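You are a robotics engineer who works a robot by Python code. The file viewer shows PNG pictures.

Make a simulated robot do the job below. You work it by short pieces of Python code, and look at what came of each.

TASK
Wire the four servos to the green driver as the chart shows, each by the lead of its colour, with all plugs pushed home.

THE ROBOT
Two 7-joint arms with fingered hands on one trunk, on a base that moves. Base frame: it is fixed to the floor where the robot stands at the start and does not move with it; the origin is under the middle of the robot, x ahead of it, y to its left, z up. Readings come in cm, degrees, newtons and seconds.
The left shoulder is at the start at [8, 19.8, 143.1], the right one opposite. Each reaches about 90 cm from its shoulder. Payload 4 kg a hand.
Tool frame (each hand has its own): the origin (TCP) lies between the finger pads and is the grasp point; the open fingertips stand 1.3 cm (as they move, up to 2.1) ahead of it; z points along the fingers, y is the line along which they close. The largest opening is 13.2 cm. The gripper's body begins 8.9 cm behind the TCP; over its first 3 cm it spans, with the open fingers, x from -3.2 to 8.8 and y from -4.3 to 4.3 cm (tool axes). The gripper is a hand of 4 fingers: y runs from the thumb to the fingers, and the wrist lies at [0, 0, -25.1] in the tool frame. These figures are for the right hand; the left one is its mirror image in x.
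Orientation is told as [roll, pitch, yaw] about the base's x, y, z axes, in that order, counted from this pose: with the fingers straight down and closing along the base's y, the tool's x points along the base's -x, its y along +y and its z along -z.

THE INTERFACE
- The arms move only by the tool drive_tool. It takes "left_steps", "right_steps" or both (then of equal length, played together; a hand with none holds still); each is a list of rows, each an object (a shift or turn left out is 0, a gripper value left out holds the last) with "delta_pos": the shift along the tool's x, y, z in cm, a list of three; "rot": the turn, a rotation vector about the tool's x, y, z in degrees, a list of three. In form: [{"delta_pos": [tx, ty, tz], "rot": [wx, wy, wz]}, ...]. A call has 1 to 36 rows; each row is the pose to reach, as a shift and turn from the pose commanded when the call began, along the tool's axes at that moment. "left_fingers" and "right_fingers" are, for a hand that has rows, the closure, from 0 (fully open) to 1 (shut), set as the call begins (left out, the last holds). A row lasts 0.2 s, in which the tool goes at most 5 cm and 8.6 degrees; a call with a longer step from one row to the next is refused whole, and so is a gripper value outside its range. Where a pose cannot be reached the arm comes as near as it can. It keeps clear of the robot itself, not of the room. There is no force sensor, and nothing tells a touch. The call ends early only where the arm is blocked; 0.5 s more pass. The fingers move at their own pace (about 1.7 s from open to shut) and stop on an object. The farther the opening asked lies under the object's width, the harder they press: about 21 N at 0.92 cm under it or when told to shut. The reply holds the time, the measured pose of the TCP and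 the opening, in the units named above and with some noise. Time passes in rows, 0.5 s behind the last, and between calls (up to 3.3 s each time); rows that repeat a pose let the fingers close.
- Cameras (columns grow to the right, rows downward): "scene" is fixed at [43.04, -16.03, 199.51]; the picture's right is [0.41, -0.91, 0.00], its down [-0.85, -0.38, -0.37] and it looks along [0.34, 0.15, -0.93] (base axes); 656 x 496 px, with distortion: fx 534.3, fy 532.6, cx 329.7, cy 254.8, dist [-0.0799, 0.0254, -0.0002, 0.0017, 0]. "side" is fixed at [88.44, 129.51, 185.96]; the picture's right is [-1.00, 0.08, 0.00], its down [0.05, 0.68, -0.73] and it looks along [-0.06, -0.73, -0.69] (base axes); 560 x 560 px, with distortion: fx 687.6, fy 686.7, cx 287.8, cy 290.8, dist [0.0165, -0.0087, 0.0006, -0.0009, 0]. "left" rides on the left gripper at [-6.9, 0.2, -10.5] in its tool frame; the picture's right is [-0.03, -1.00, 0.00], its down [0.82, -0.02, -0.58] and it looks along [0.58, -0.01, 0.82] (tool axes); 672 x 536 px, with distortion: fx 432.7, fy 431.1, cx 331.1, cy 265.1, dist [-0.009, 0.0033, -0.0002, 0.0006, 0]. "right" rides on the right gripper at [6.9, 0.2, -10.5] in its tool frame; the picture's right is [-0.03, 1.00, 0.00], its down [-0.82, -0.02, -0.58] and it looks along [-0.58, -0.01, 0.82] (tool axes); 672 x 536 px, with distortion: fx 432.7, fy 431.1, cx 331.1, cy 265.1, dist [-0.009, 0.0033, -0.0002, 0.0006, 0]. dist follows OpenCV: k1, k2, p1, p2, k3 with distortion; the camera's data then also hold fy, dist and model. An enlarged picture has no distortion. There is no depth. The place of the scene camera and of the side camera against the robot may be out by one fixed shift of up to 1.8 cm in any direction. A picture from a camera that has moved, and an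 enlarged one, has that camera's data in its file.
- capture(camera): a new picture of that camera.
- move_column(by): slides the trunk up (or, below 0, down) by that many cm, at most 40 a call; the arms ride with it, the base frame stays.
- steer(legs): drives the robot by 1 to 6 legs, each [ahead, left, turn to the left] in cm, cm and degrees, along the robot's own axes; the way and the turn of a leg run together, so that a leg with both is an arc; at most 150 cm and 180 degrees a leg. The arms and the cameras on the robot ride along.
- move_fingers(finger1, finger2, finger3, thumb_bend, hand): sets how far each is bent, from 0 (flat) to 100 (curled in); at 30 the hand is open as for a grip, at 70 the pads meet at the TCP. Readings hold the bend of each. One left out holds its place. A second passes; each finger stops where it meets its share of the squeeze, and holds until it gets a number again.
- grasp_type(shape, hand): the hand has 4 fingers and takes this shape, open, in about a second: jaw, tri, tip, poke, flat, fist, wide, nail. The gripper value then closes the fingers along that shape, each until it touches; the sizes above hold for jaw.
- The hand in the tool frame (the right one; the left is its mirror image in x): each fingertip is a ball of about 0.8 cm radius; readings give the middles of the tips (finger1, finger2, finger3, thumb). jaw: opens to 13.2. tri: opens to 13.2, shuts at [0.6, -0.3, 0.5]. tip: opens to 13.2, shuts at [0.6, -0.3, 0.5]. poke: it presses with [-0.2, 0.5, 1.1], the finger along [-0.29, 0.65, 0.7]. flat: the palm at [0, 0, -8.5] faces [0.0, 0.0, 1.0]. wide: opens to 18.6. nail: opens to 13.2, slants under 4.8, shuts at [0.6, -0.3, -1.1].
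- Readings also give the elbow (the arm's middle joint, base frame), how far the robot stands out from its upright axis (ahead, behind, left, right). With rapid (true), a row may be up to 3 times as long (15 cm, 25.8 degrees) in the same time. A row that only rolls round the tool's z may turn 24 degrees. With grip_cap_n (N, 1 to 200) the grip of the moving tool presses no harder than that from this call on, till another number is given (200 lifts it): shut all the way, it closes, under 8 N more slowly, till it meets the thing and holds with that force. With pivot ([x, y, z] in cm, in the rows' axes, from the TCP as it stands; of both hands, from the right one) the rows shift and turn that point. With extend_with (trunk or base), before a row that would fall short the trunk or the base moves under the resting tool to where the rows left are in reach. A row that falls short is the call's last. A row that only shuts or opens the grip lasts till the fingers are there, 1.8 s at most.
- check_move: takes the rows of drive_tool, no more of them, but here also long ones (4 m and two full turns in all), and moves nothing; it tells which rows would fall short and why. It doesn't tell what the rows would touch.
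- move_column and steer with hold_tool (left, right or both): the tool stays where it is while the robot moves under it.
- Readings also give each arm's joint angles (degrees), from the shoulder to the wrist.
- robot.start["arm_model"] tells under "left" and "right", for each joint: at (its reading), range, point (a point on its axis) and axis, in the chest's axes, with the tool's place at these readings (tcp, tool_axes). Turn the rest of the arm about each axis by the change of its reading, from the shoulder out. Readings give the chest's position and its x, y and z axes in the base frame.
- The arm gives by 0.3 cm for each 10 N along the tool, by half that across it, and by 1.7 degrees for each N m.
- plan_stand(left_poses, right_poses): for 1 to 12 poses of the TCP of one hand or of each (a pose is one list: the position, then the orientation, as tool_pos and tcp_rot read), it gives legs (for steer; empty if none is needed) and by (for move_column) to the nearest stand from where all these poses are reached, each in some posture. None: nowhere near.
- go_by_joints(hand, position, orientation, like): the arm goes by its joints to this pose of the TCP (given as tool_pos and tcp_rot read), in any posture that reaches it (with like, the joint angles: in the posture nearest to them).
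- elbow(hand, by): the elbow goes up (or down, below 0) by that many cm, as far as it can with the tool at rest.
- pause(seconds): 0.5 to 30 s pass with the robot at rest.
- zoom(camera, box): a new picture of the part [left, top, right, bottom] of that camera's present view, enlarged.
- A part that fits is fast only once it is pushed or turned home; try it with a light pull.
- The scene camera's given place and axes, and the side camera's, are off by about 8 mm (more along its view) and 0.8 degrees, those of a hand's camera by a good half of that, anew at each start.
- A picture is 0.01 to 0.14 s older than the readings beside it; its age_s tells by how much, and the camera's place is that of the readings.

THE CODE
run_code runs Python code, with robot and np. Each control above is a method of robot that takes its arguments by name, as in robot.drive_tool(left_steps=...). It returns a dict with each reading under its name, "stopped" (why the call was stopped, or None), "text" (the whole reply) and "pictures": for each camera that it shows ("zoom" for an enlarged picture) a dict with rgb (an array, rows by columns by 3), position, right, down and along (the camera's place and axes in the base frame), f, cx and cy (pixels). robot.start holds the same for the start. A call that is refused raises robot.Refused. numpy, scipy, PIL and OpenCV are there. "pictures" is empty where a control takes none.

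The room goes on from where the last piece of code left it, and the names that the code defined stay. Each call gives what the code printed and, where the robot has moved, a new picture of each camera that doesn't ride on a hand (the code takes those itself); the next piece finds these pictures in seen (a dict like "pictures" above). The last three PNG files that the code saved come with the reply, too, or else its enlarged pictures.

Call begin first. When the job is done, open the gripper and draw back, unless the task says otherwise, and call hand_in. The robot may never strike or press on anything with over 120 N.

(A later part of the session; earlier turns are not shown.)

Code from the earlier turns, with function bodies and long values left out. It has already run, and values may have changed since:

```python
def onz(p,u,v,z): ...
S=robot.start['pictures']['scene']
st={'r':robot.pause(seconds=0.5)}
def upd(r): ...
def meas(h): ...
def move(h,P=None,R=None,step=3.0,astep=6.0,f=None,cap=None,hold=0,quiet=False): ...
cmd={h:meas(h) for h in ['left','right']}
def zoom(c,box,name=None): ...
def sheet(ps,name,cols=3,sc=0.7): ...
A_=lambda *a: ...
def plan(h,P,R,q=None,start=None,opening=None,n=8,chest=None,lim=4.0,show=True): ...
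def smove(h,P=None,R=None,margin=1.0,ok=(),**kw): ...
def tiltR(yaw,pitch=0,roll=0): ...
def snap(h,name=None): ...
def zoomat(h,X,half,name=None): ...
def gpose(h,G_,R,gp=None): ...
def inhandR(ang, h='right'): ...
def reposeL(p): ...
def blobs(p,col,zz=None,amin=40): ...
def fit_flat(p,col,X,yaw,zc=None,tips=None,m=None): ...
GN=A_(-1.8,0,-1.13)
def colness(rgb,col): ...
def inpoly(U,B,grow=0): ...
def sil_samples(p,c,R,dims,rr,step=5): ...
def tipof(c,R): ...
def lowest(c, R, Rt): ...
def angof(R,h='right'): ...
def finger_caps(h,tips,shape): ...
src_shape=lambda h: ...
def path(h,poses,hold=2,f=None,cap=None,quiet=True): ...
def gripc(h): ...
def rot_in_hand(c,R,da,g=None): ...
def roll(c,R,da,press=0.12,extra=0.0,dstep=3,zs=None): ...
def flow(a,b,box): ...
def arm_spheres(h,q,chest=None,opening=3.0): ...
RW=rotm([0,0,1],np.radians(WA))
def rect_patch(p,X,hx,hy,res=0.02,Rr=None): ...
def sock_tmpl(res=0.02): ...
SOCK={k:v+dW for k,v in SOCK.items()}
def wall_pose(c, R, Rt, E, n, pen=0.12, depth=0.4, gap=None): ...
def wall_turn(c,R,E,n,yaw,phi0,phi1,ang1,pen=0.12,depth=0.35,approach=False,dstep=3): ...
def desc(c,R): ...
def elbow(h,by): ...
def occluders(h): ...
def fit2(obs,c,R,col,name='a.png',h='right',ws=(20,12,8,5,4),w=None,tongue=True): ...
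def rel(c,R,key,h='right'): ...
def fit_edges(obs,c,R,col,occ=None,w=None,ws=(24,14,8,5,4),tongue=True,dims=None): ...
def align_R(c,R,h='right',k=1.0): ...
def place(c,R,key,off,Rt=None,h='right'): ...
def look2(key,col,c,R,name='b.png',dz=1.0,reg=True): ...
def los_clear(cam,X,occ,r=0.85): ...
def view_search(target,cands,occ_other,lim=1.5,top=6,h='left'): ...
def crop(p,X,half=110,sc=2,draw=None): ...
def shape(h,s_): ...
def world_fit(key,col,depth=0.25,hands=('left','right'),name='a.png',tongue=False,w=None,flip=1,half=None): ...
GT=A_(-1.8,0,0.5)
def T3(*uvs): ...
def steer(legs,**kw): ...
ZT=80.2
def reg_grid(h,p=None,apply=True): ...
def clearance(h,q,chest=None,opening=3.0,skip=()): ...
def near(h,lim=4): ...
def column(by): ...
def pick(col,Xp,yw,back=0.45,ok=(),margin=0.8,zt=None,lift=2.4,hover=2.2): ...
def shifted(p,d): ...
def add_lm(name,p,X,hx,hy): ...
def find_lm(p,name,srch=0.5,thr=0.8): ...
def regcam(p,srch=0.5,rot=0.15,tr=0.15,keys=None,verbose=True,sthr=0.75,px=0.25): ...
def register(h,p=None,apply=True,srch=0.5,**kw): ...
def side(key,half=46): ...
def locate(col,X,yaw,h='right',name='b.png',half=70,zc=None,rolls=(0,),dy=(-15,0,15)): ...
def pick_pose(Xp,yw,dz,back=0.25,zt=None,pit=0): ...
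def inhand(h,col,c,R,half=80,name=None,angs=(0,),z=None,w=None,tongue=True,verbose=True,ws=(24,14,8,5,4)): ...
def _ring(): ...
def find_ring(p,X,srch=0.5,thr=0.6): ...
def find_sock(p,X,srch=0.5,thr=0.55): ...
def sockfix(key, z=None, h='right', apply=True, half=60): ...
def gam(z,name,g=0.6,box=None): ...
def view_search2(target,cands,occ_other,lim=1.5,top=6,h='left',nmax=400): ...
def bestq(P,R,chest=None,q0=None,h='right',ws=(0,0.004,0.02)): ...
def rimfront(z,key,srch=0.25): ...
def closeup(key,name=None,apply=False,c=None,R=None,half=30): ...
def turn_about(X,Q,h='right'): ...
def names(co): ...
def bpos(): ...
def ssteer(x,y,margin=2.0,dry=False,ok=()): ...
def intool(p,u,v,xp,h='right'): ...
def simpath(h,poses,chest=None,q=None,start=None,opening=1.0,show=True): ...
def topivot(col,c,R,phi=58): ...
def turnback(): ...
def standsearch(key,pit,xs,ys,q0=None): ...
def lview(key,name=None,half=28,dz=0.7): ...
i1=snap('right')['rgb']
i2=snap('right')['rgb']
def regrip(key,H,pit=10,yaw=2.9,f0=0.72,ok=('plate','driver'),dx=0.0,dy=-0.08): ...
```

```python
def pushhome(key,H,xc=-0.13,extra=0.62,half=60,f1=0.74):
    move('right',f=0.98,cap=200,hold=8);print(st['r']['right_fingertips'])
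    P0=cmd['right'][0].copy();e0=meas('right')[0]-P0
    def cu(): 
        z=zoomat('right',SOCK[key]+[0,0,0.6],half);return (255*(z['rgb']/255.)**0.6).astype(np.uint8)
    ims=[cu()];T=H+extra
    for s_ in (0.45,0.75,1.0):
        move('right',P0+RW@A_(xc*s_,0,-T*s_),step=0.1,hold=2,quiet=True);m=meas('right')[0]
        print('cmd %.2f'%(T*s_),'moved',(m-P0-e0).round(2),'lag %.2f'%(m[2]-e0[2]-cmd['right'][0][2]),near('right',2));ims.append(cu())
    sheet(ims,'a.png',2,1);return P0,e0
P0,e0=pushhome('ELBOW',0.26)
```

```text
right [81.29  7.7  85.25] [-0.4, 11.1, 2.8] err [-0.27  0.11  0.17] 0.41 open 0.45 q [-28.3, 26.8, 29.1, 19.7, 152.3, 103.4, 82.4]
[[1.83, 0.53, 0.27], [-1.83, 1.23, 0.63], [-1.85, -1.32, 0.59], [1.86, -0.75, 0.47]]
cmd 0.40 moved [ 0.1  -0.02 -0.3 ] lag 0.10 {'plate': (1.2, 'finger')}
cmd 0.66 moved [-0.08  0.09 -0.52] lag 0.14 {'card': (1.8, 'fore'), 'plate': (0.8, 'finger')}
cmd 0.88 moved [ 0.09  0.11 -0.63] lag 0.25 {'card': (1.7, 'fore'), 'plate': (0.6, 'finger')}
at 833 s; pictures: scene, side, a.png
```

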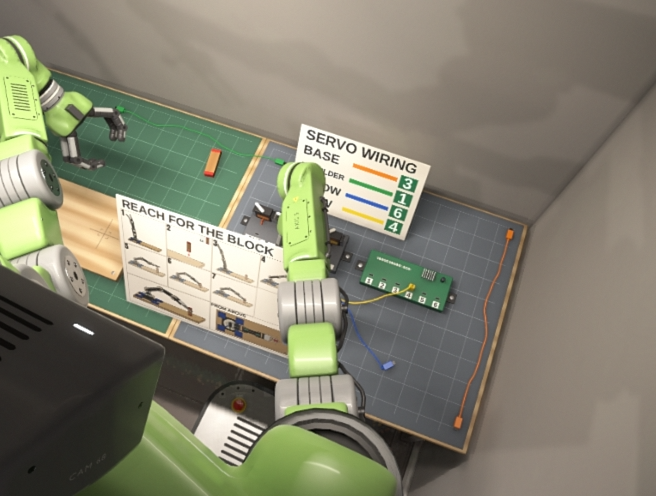

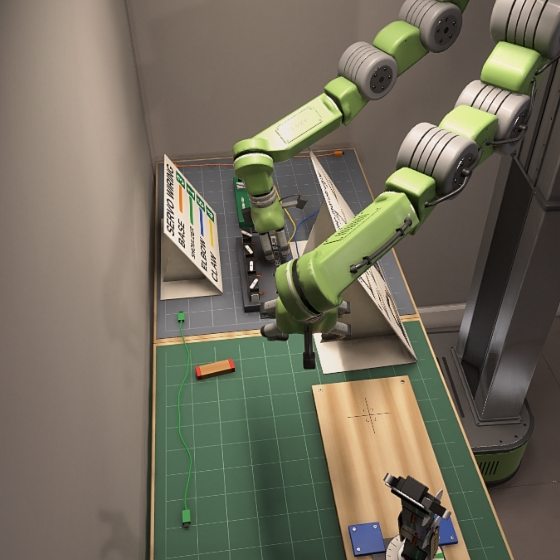

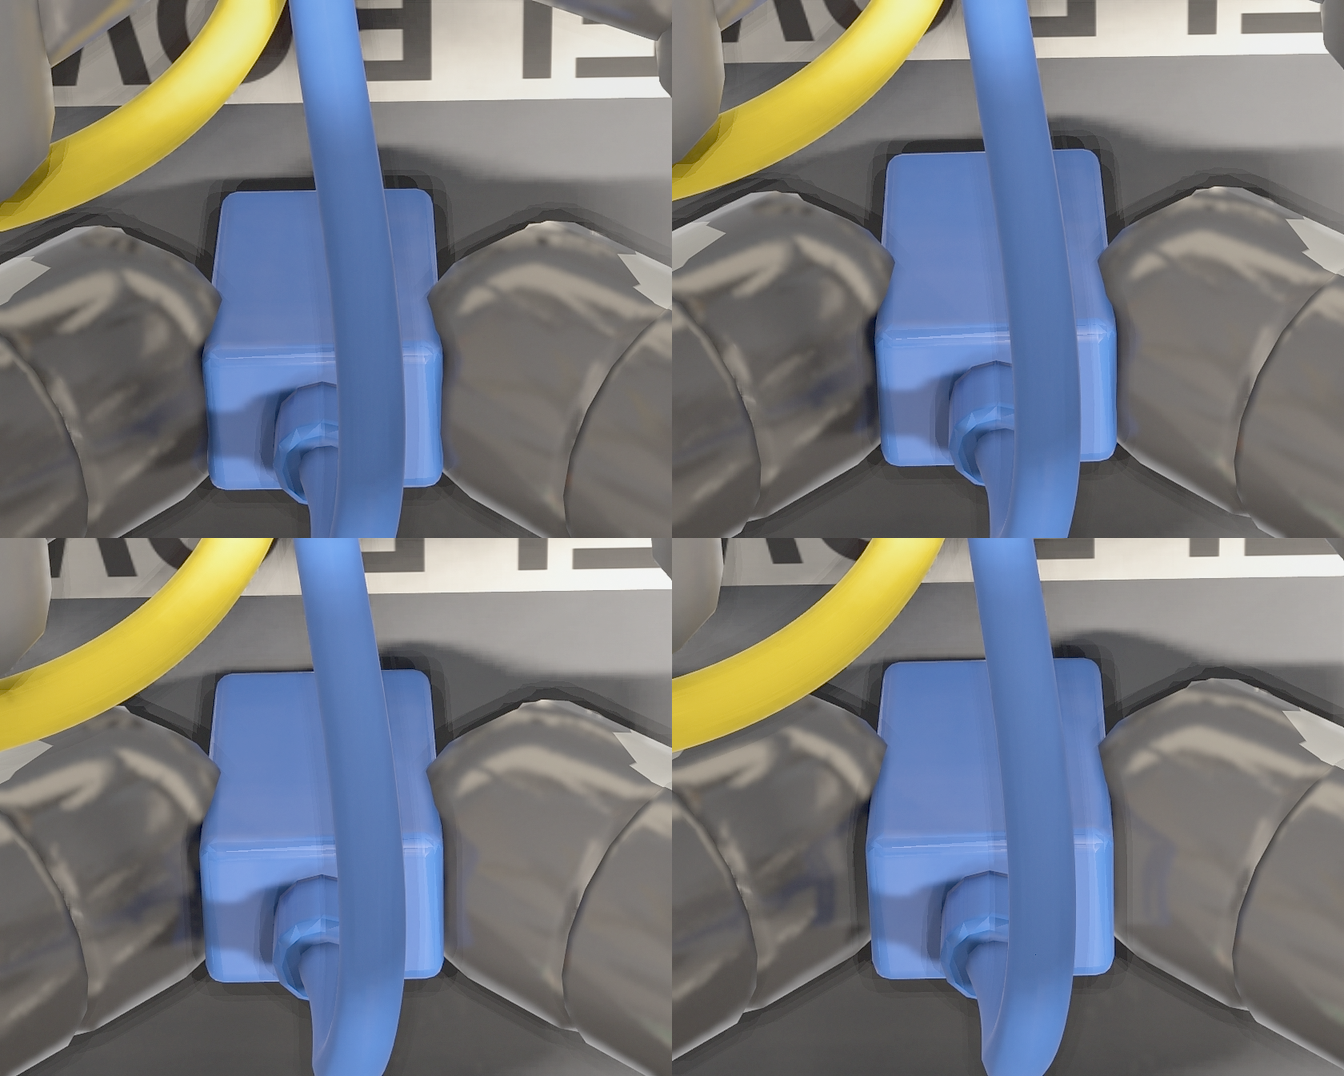

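```python
move('right',cmd['right'][0]+RW@A_(0.08,0,0.28),step=0.14,hold=0,quiet=True)
move('right',f=0.8,hold=5,quiet=True)
Rt=cmd['right'][1]
move('right',gpose('right',SOCK['ELBOW']+RW@A_(0,-0.08,3.5),Rt,GT),Rt,step=0.5,hold=2,quiet=True)
register('right')
move('right',gpose('right',SOCK['ELBOW']+RW@A_(0,-0.08,3.4),Rt,GT),Rt,f=0.94,hold=8);print(st['r']['right_fingertips'])
p=snap('right','b.png');zl,i3=lview('ELBOW','c.png',half=30,dz=1.5)
z=zoomat('right',SOCK['ELBOW']+[0,0,2],80);gam(z,'a.png')
```

```text
register: nothing
right [81.39  7.77 86.74] [-0.3, 11.4, 2.8] err [-0.17  0.18  0.12] 0.5 open 0.89 q [-28.3, 24.5, 33.0, 20.6, 150.5, 107.0, 80.9]
[[1.8, 1.17, 0.5], [-1.82, 1.14, 0.45], [-1.78, -1.22, 0.48], [1.77, -1.19, 0.44]]
px/cm x [82.9 -2.5] y [ -0.3 -36.4] z [ 2.1 74.6]
at 839 s; pictures: scene, side, b.png, c.png, a.png
```

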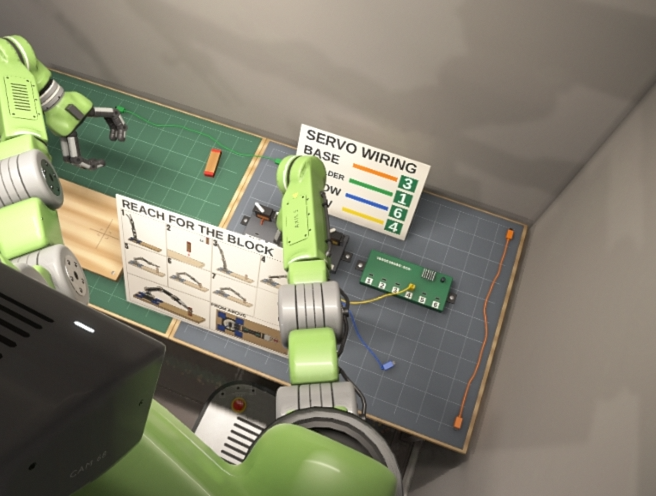

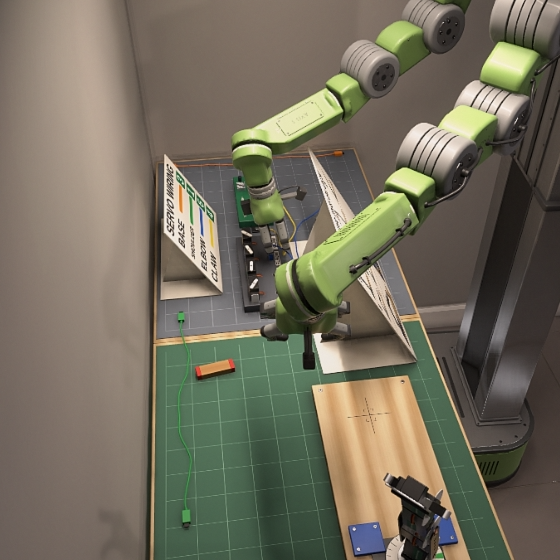

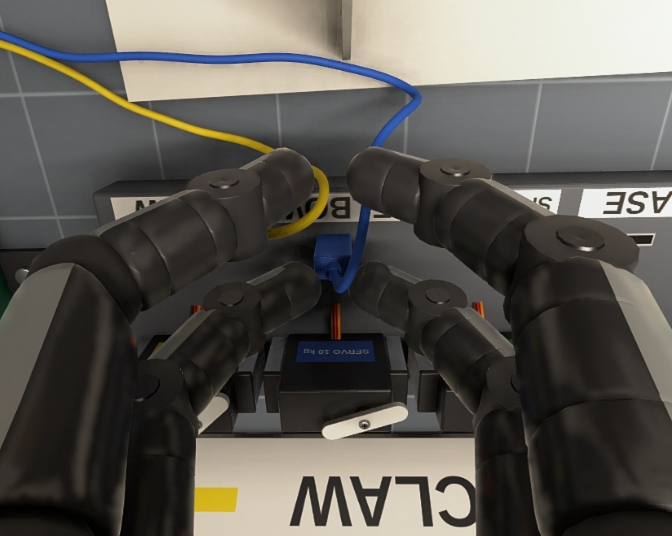

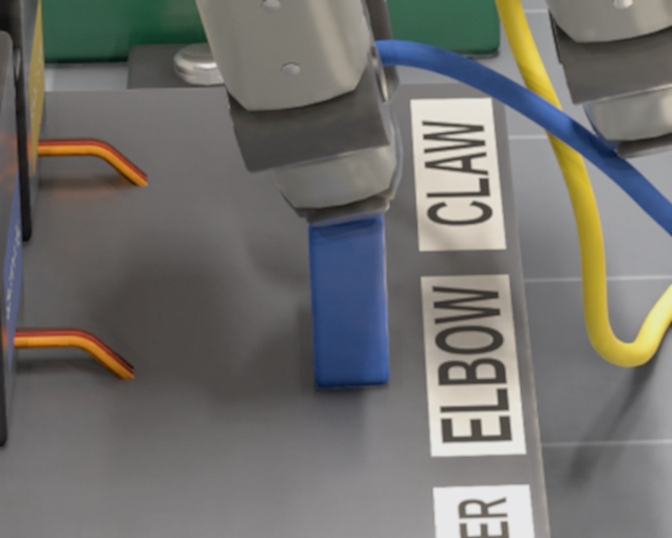

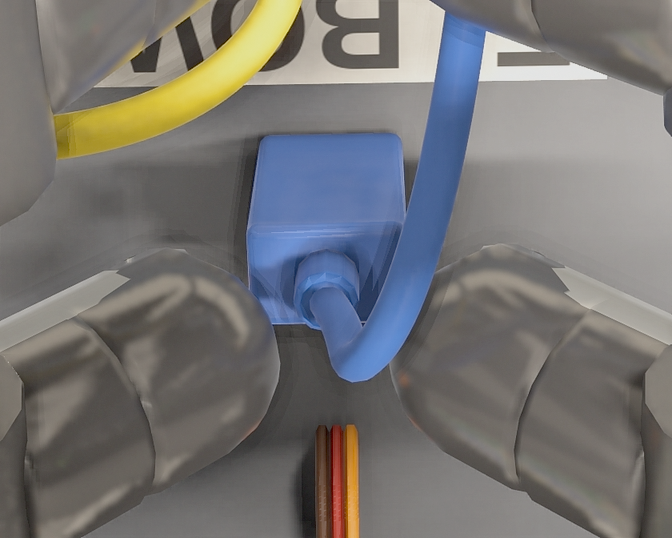

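```python
move('right',cmd['right'][0]+RW@A_(0,-0.08,0),f=0.965,hold=6,quiet=True);print(st['r']['right_fingertips'])
P0=cmd['right'][0].copy();e0=meas('right')[0]-P0;ims=[]
for d in (0.5,0.8,1.05,1.25):
    move('right',P0+RW@A_(-0.1*d,0,-d),step=0.1,hold=2,quiet=True);m=meas('right')[0];lag=m[2]-e0[2]-cmd['right'][0][2]
    print('cmd %.2f'%d,'moved',(m-P0-e0).round(2),'lag %.2f'%lag,st['r']['right_fingertips'][1:3])
    ims.append(lview('ELBOW',half=30,dz=1.5)[1])
    if lag>0.52: break
z=zoomat('right',SOCK['ELBOW']+[0,0,2],80);gam(z,'b.png')
sheet(ims[-2:],'a.png',2,1)
```

```text
[[1.75, 0.97, 0.54], [-1.78, 0.94, 0.49], [-1.8, -1.11, 0.57], [1.82, -1.1, 0.43]]
cmd 0.50 moved [-0.05 -0.08 -0.4 ] lag 0.10 [[-1.8, 1.05, 0.53], [-1.8, -1.11, 0.57]]
px/cm x [82.9 -2.5] y [ -0.3 -36.4] z [ 2.1 74.6]
cmd 0.80 moved [-0.13 -0.03 -0.71] lag 0.09 [[-1.81, 0.96, 0.54], [-1.78, -1.15, 0.48]]
px/cm x [82.9 -2.5] y [ -0.3 -36.4] z [ 2.1 74.6]
cmd 1.05 moved [-0.01 -0.01 -0.77] lag 0.28 [[-1.81, 0.96, 0.54], [-1.82, -0.99, 0.49]]
px/cm x [82.9 -2.5] y [ -0.3 -36.4] z [ 2.1 74.6]
cmd 1.25 moved [-0.03  0.03 -0.8 ] lag 0.45 [[-1.81, 0.96, 0.54], [-1.78, -1.09, 0.49]]
px/cm x [82.9 -2.5] y [ -0.3 -36.4] z [ 2.1 74.6]
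at 847 s; pictures: scene, side, b.png, a.png
```

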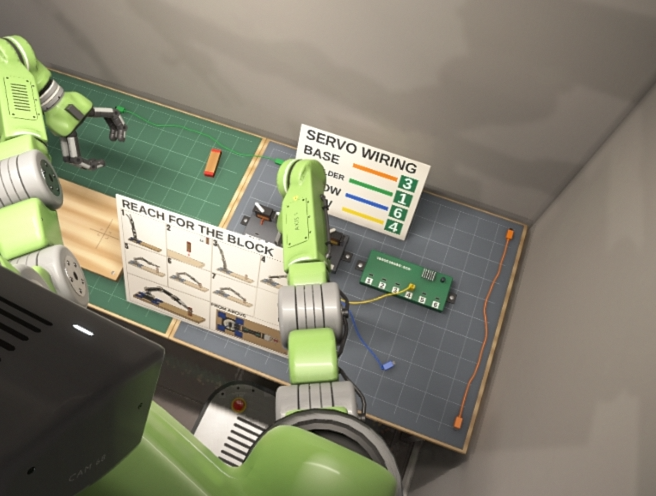

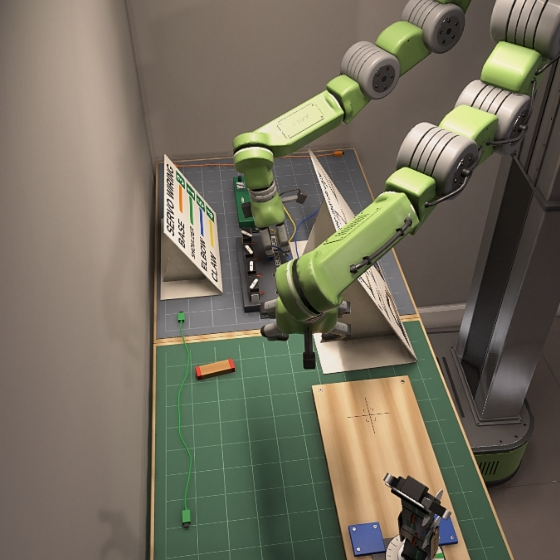

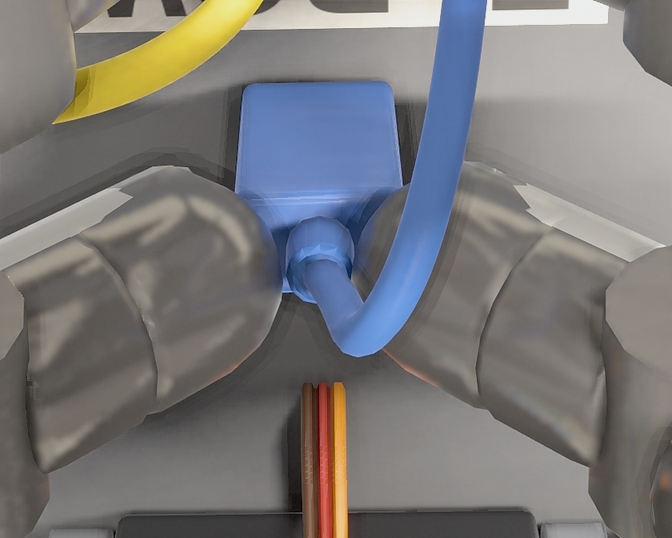

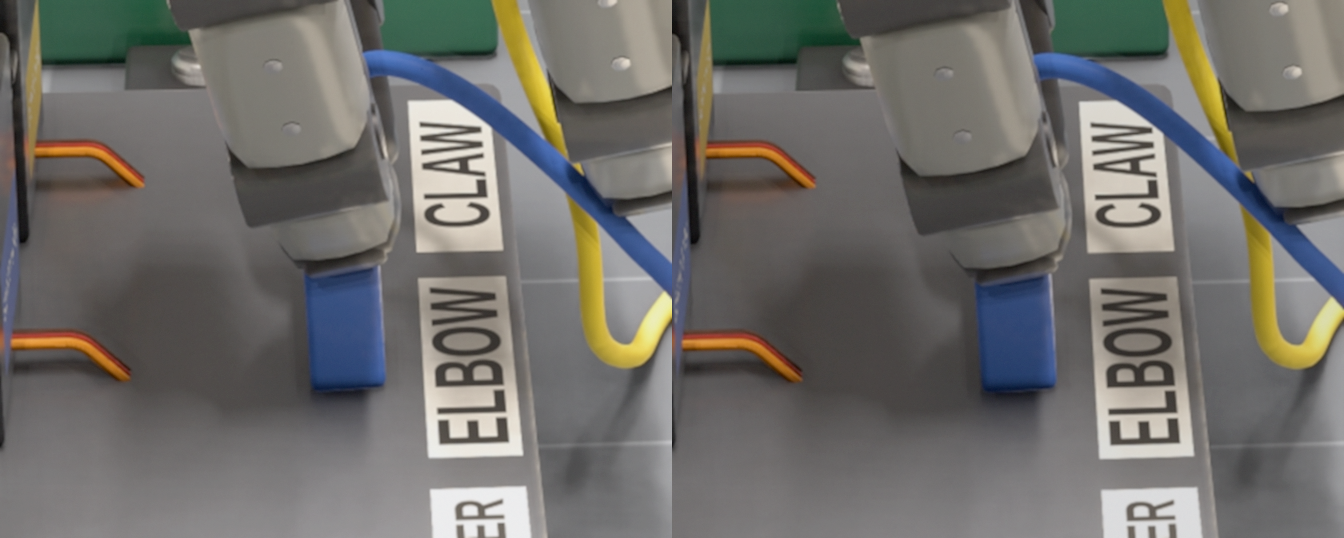

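```python
move('right',P0+RW@A_(-0.14,0,-1.42),step=0.1,hold=2,quiet=True);m=meas('right')[0];print('lag %.2f'%(m[2]-e0[2]-cmd['right'][0][2]))
ims=[lview('ELBOW',half=30,dz=1.5)[1]]
move('right',P0+RW@A_(0,0,-0.5),step=0.3,hold=0,quiet=True)
move('right',f=0.76,hold=4,quiet=True)
move('right',gpose('right',SOCK['ELBOW']+RW@A_(0,-0.12,1.65),Rt,GT),Rt,step=0.5,hold=2,quiet=True)
move('right',f=0.98,hold=8,quiet=True)
P0=cmd['right'][0].copy();e0=np.mean([meas('right')[0]-P0,upd(robot.drive_tool(right_steps=[{}]*1)) and meas('right')[0]-P0],0)
ims.append(lview('ELBOW',half=30,dz=1.5)[1])
for d in (0.15,0.3):
    move('right',P0+[0,0,d],step=0.08,hold=2,quiet=True);m=meas('right')[0];print(d,'moved',(m-P0-e0).round(2));ims.append(lview('ELBOW',half=30,dz=1.5)[1])
move('right',P0+[0,0,-0.1],step=0.1,hold=1,quiet=True)
sheet(ims,'a.png',2,1)
```

```text
lag 0.60
px/cm x [82.9 -2.5] y [ -0.3 -36.4] z [ 2.1 74.6]
px/cm x [82.9 -2.5] y [ -0.3 -36.4] z [ 2.1 74.6]
0.15 moved [-0.19  0.16  0.12]
px/cm x [82.9 -2.5] y [ -0.3 -36.4] z [ 2.1 74.6]
0.3 moved [-0.01  0.07  0.18]
px/cm x [82.9 -2.5] y [ -0.3 -36.4] z [ 2.1 74.6]
at 858 s; pictures: scene, side, a.png
```

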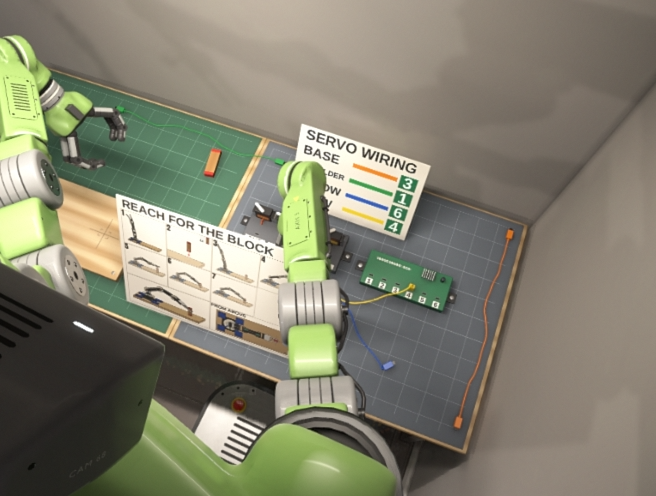

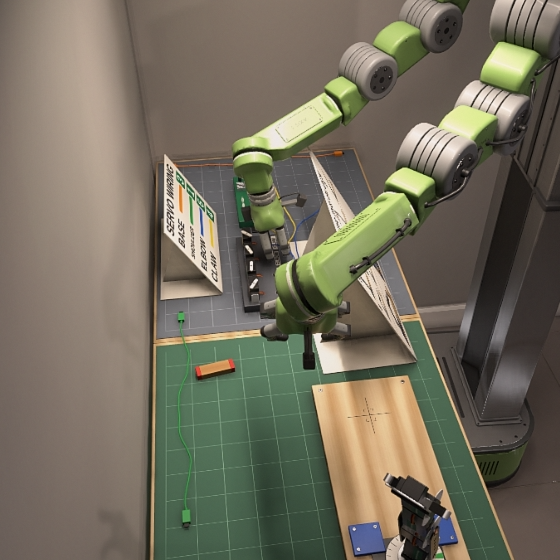

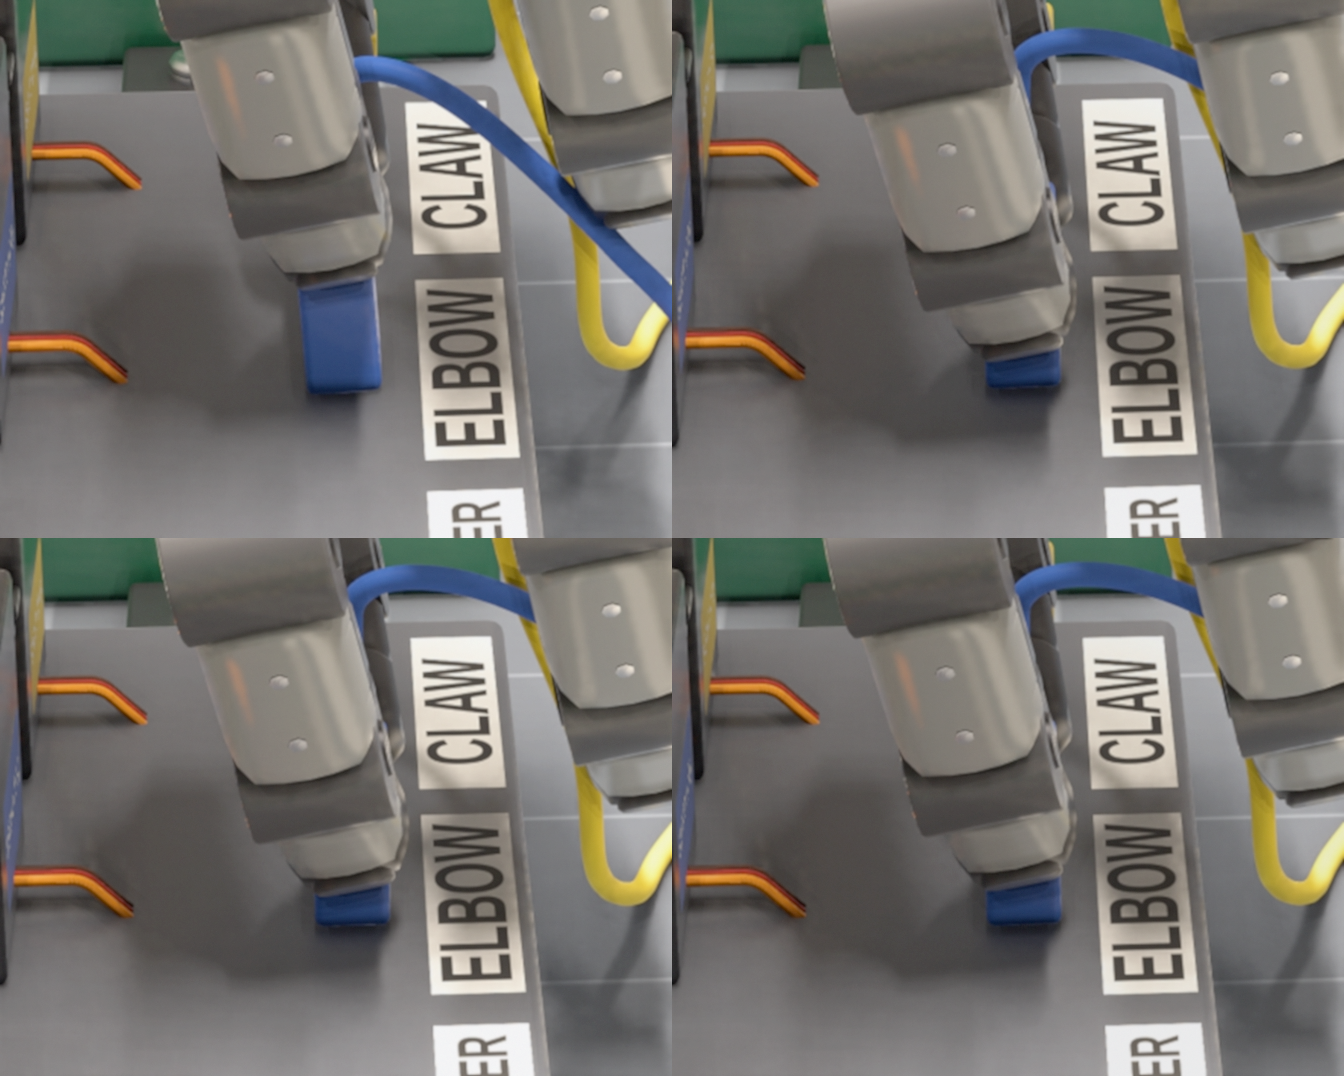

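```python
move('right',f=0.72,hold=6,quiet=True)
smove('right',cmd['right'][0]+RW@A_(0.1,0.4,2.5),step=0.6,quiet=True,ok=('plate',))
move('right',f=0.6,hold=3,quiet=True)
smove('right',cmd['right'][0]+RW@A_(0.3,0.3,4.0),step=0.8,hold=1,quiet=True)
i1=snap('right')['rgb'];zl,i2=lview('ELBOW',half=60,dz=2);sheet([i1,i2],'a.png',2,1)
smove('right',(83,-5,94),step=2,quiet=True)
smove('right',(80,-14,95),tiltR(2.9,0),step=2,quiet=True)
smove('left',(77,50,111),tiltR(88,10),step=3,quiet=True);smove('left',(77,47,115),tiltR(90,0),step=3,quiet=True)
ssteer(28,0)
z=zoom('scene',[330,290,450,400],'b.png')
```

```text
px/cm x [41.5 -1.2] y [ -0.2 -18.2] z [ 1.1 37.3]
{}
base [28.03, 0.12, 0.1] L [72.96, 44.27, 115.4] R [75.68, -16.86, 95.16] [-0.1, 0.1, 2.9] chest [28.28, 0.21, 142.91]
at 875 s; pictures: scene, side, a.png, b.png
```

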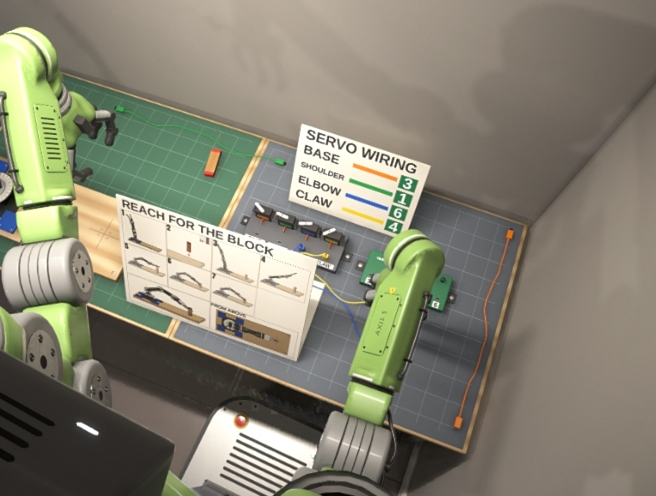

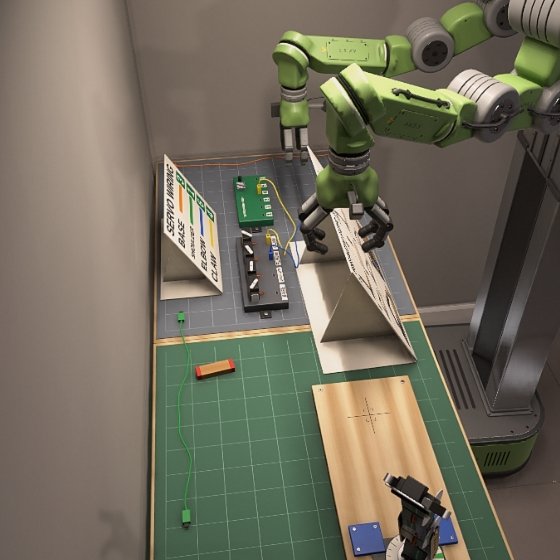

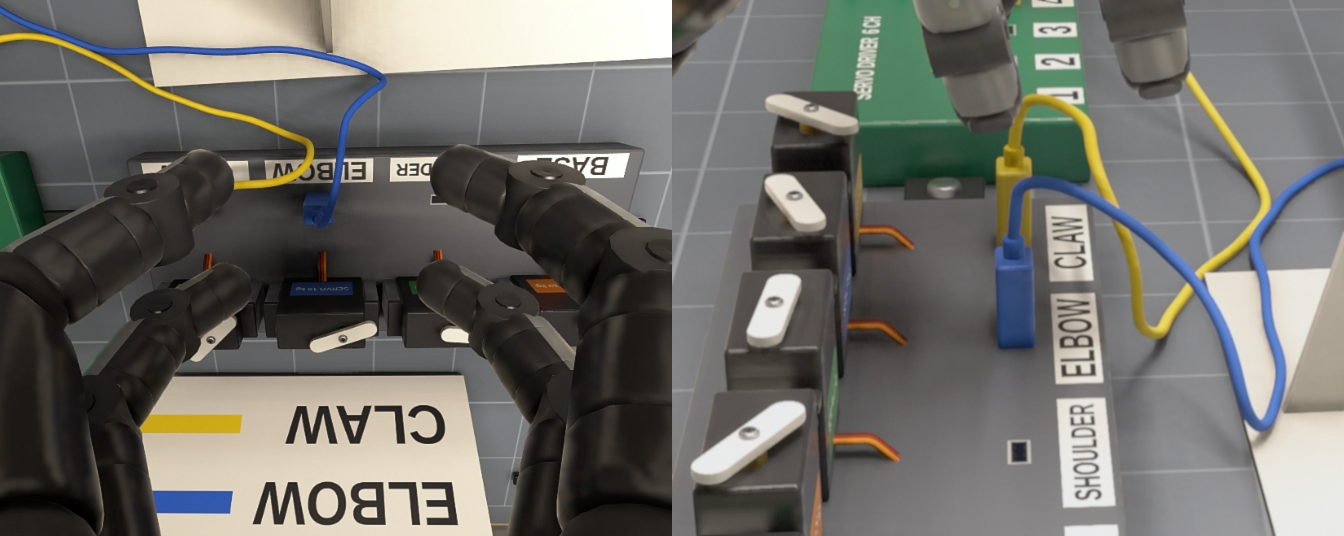

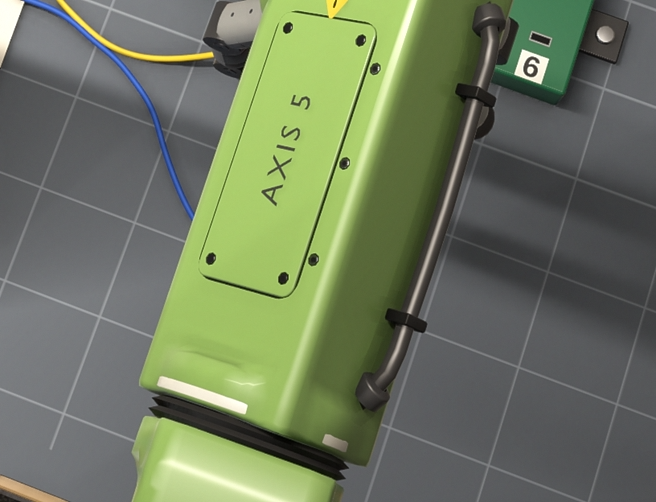

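```python
shape('right','nail');move('right',f=0.7,hold=5,quiet=True)
register('right',srch=0.9,tr=0.5,rot=0.3)
X=onz(S,389,365,ZT+.5)+[0,-0.5,0];print(X)
for dz in (10,0): plan('right',*pick_pose(X,-48,dz,0.45))
smove('right',*pick_pose(X,-48,9,0.45),step=2,hold=4)
p=snap('right','a.png');print(blobs(p,'blue'));reg_grid('right',p,apply=False)
```

```text
reg [1, 2, 3, 5, 6, 'L2', 'L4', 'txt2'] shift [-0.17  0.12  0.01  0.05  0.02 -0.1 ] res 0.5
[ 67.39 -19.98  80.7 ]
plan right ikerr 0.00 [ -2. -42.  68.  67. 143. 113. 103.] {}
plan right ikerr 0.00 [ -2. -32.  54.  57. 152.  94. 112.] {'table': (-0.2, 'finger', np.float64(1.0))}
right [ 65.78 -18.23  88.67] [0.0, -0.1, -48.0] err [-0.1   0.08 -0.02] 0.1 open 3.92 q [-2.8, -41.2, 65.2, 68.2, 143.1, 112.5, 104.1]
[(array([ 66.33, -20.57,  80.67]), 1593)]
grid [0.01 0.02 0.02] 19
at 882 s; pictures: scene, side, a.png
```

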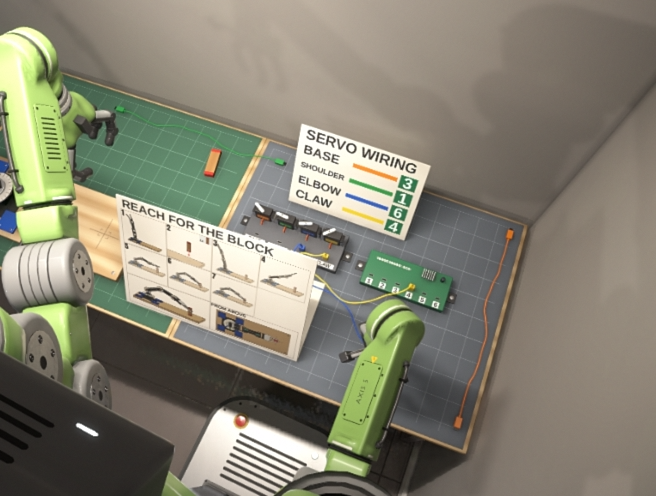

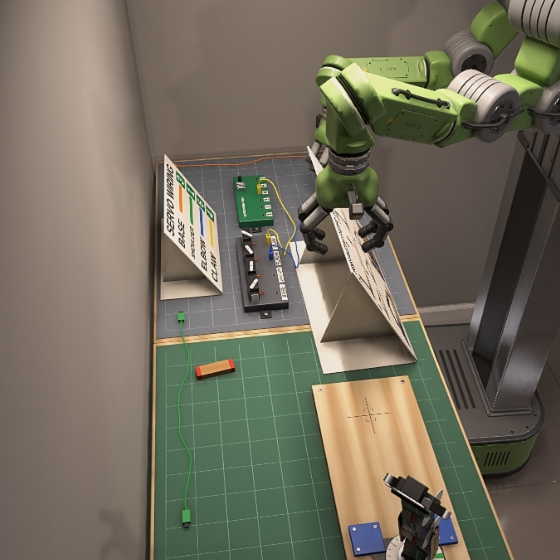

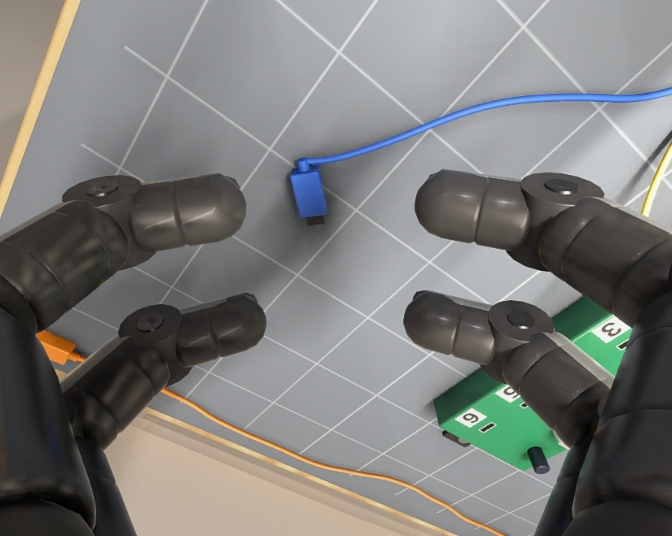

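```python
Xb,yw=locate('blue',A_(66.33,-20.57,ZT+.47),-36,rolls=(0,90),half=50)
smove('right',*pick_pose(Xb,yw,4,0.45),f=0.82,step=2,hold=4)
Xb,yw=locate('blue',Xb,yw,rolls=(0,),half=60);p=snap('right','a.png')
```

```text
locate score 0.92 [ 66.51 -20.7   80.64] yaw -39.9 roll -1.4 pitch -0.2
right [ 64.66 -19.16  83.85] [0.0, 0.0, -39.9] err [-0.13  0.1   0.16] 0.03 open 2.29 q [-0.9, -38.6, 58.2, 65.5, 148.0, 102.7, 98.8]
locate score 0.84 [ 66.44 -20.72  80.63] yaw -40.3 roll 0.2 pitch -0.7
at 883 s; pictures: scene, side, b.png, a.png
```

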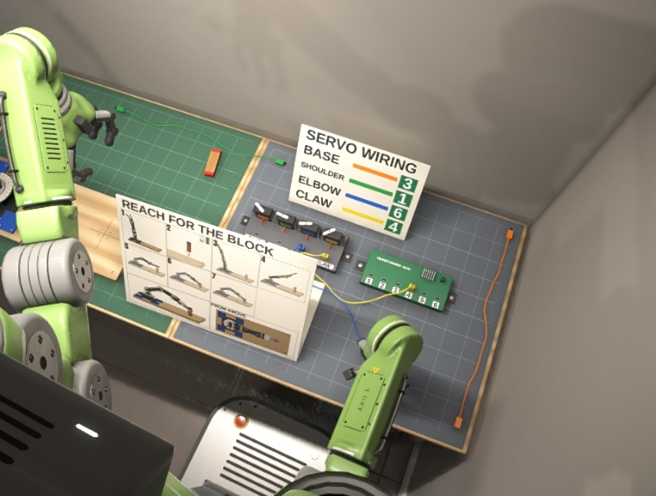

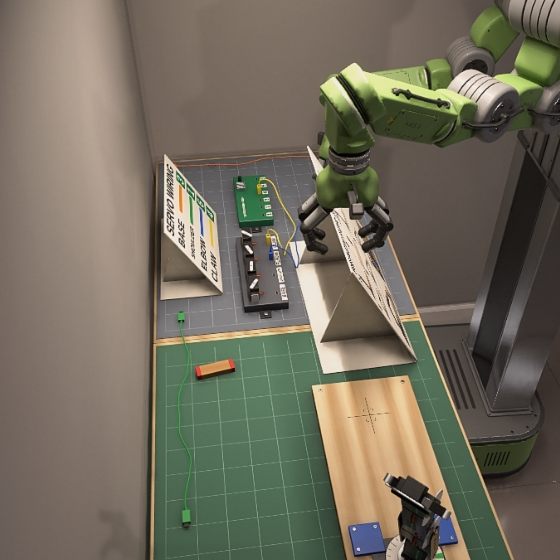

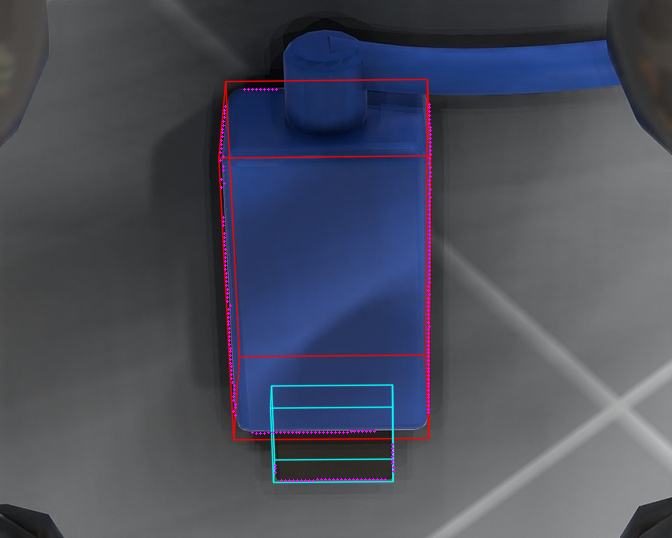

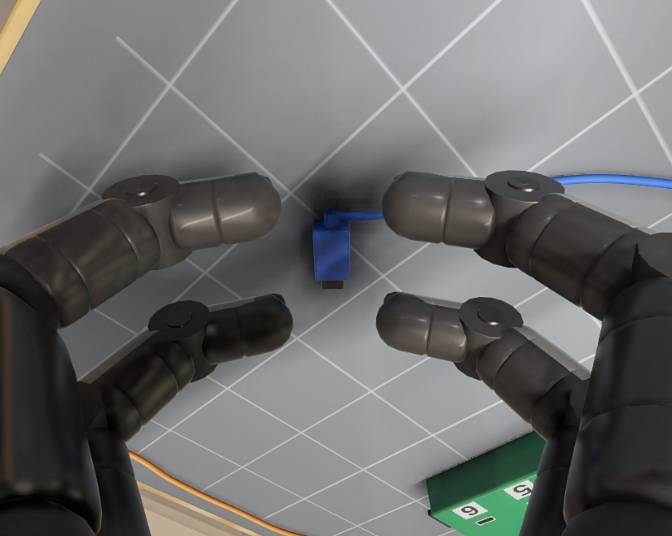

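```python
ch,Rh=pick('blue',Xb,yw,back=0.45)
i1=snap('right')['rgb']
Rt=tiltR(0,0);smove('right',gpose('right',(72,-18,88),Rt,GN),Rt,step=1.5,quiet=True)
Rt=tiltR(50,0);smove('right',gpose('right',(80,-14,94),Rt,GN),Rt,step=1.5,quiet=True)
Rt=tiltR(100,0);smove('right',gpose('right',(85,-12,95),Rt,GN),Rt,step=1.5,hold=2)
i2=snap('right')['rgb'];sheet([i1,i2],'c.png',2,1)
ch,Rh,im,z=inhand('right','blue',ch,Rh,name='b.png',angs=(-10,-5,0,5,10))
```

```text
right [ 64.73 -19.26  82.1 ] [-0.2, 0.0, -40.4] err [0.   0.01 0.21] 0.24 open 2.34 q [-0.8, -36.8, 56.3, 62.3, 149.9, 98.4, 101.1]
   near {'table': (2.2, 'finger')}
locate score 0.87 [ 66.47 -20.66  80.62] yaw -40.5 roll -0.9 pitch -0.3
right [ 64.62 -19.29  79.82] [-0.1, 0.0, -40.4] err [-0.13 -0.09  0.13] 0.12 open 2.35 q [-0.9, -34.1, 52.9, 60.2, 151.5, 94.6, 102.9]
[[1.75, 0.7, -1.29], [-1.8, 1.29, -1.14], [-1.87, -1.24, -1.14], [1.93, -1.07, -1.22]]
score 0.91 rel grip [ 0.48  0.05 -0.42] centre [-2.31  0.08 -0.72] ang 0.1 side 0.4 twist 0.1 tip [-4.06  0.09 -0.72]
right [ 85.33 -13.59  93.96] [0.2, 0.2, 99.8] err [0.02 0.18 0.09] 0.35 open 0.83 q [-7.0, 7.3, 59.7, 22.0, 145.2, 108.2, -37.5]
score 0.98 rel grip [ 0.53  0.06 -0.5 ] centre [-2.37  0.08 -0.65] ang -0.7 side 0.1 twist 0.7 tip [-4.12  0.08 -0.67]
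at 897 s; pictures: scene, side, a.png, c.png, b.png
```

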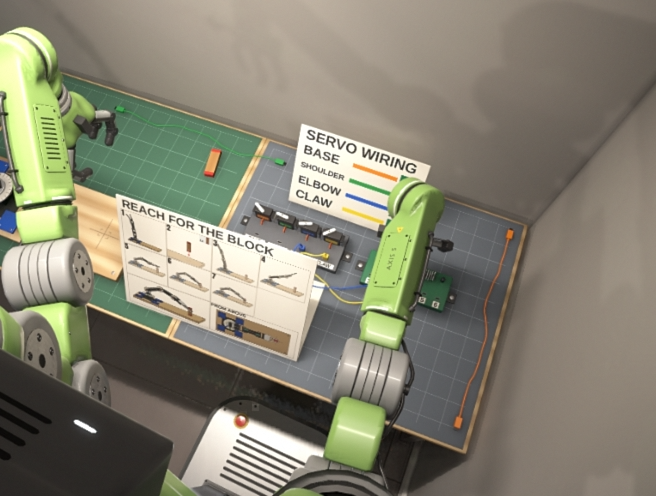

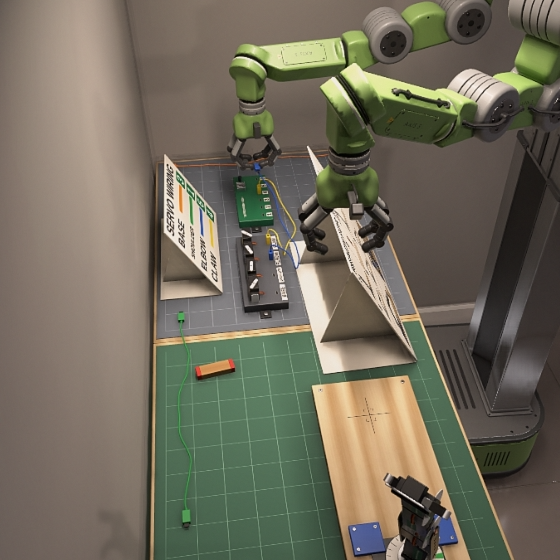

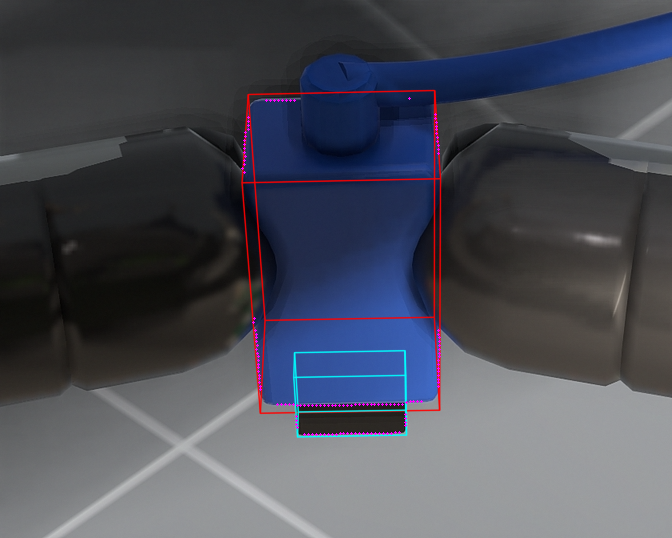

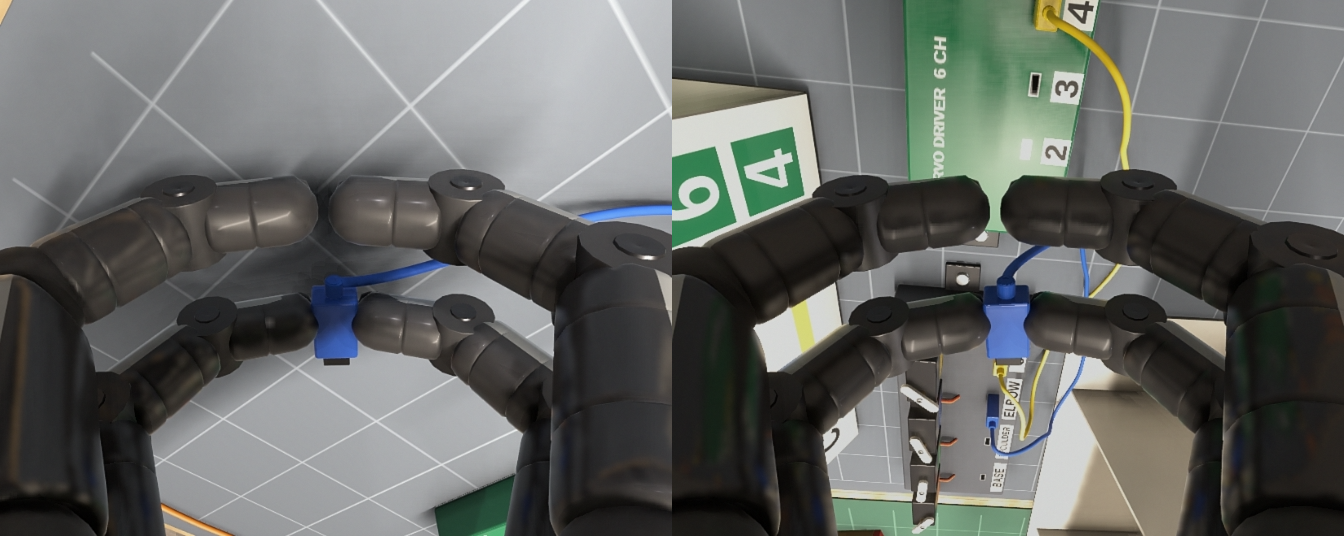

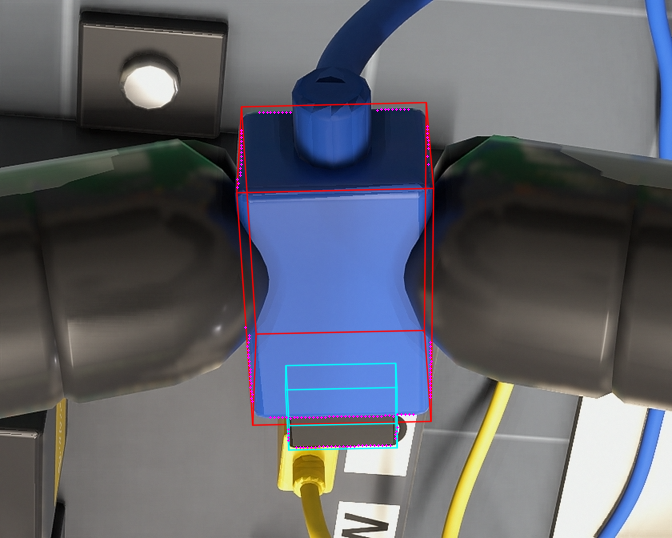

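```python
ch,Rh=topivot('blue',ch,Rh,56)
upd(robot.move_fingers(finger1=49,hand='right'));print(st['r']['right_fingertips'])
i1=snap('right')['rgb'];z=zoomat('side',A_(88,-8,86),60,'c.png')
```

```text
right [ 89.33 -10.82  90.01] [-0.2, 56.2, -177.6] err [-0.11  0.08  0.15] 0.4 open 0.83 q [-13.5, -24.9, 56.5, 42.9, 147.3, 24.0, -64.7]
[[1.85, 1.26, -0.75], [-1.85, 1.29, -0.97], [-1.74, -1.32, -1.0], [1.92, -2.71, -0.39]]
reg [1, 2, 3, 'L1', 'L2', 'L3'] shift [ 0.21  0.09  0.1  -0.03 -0.   -0.35] res 1.0
[ 0.21  0.09  0.1  -0.03 -0.   -0.35]
score 0.93 rel grip [ 0.52  0.09 -0.35] centre [-2.33  0.08 -0.65] ang -1.7 side 0.4 twist -0.2 tip [-4.08  0.09 -0.7 ]
[[1.79, 2.0, -0.35], [-1.85, 1.29, -0.97], [-1.74, -1.32, -1.0], [1.92, -2.79, -0.48]]
at 903 s; pictures: scene, side, a.png, b.png, c.png
```

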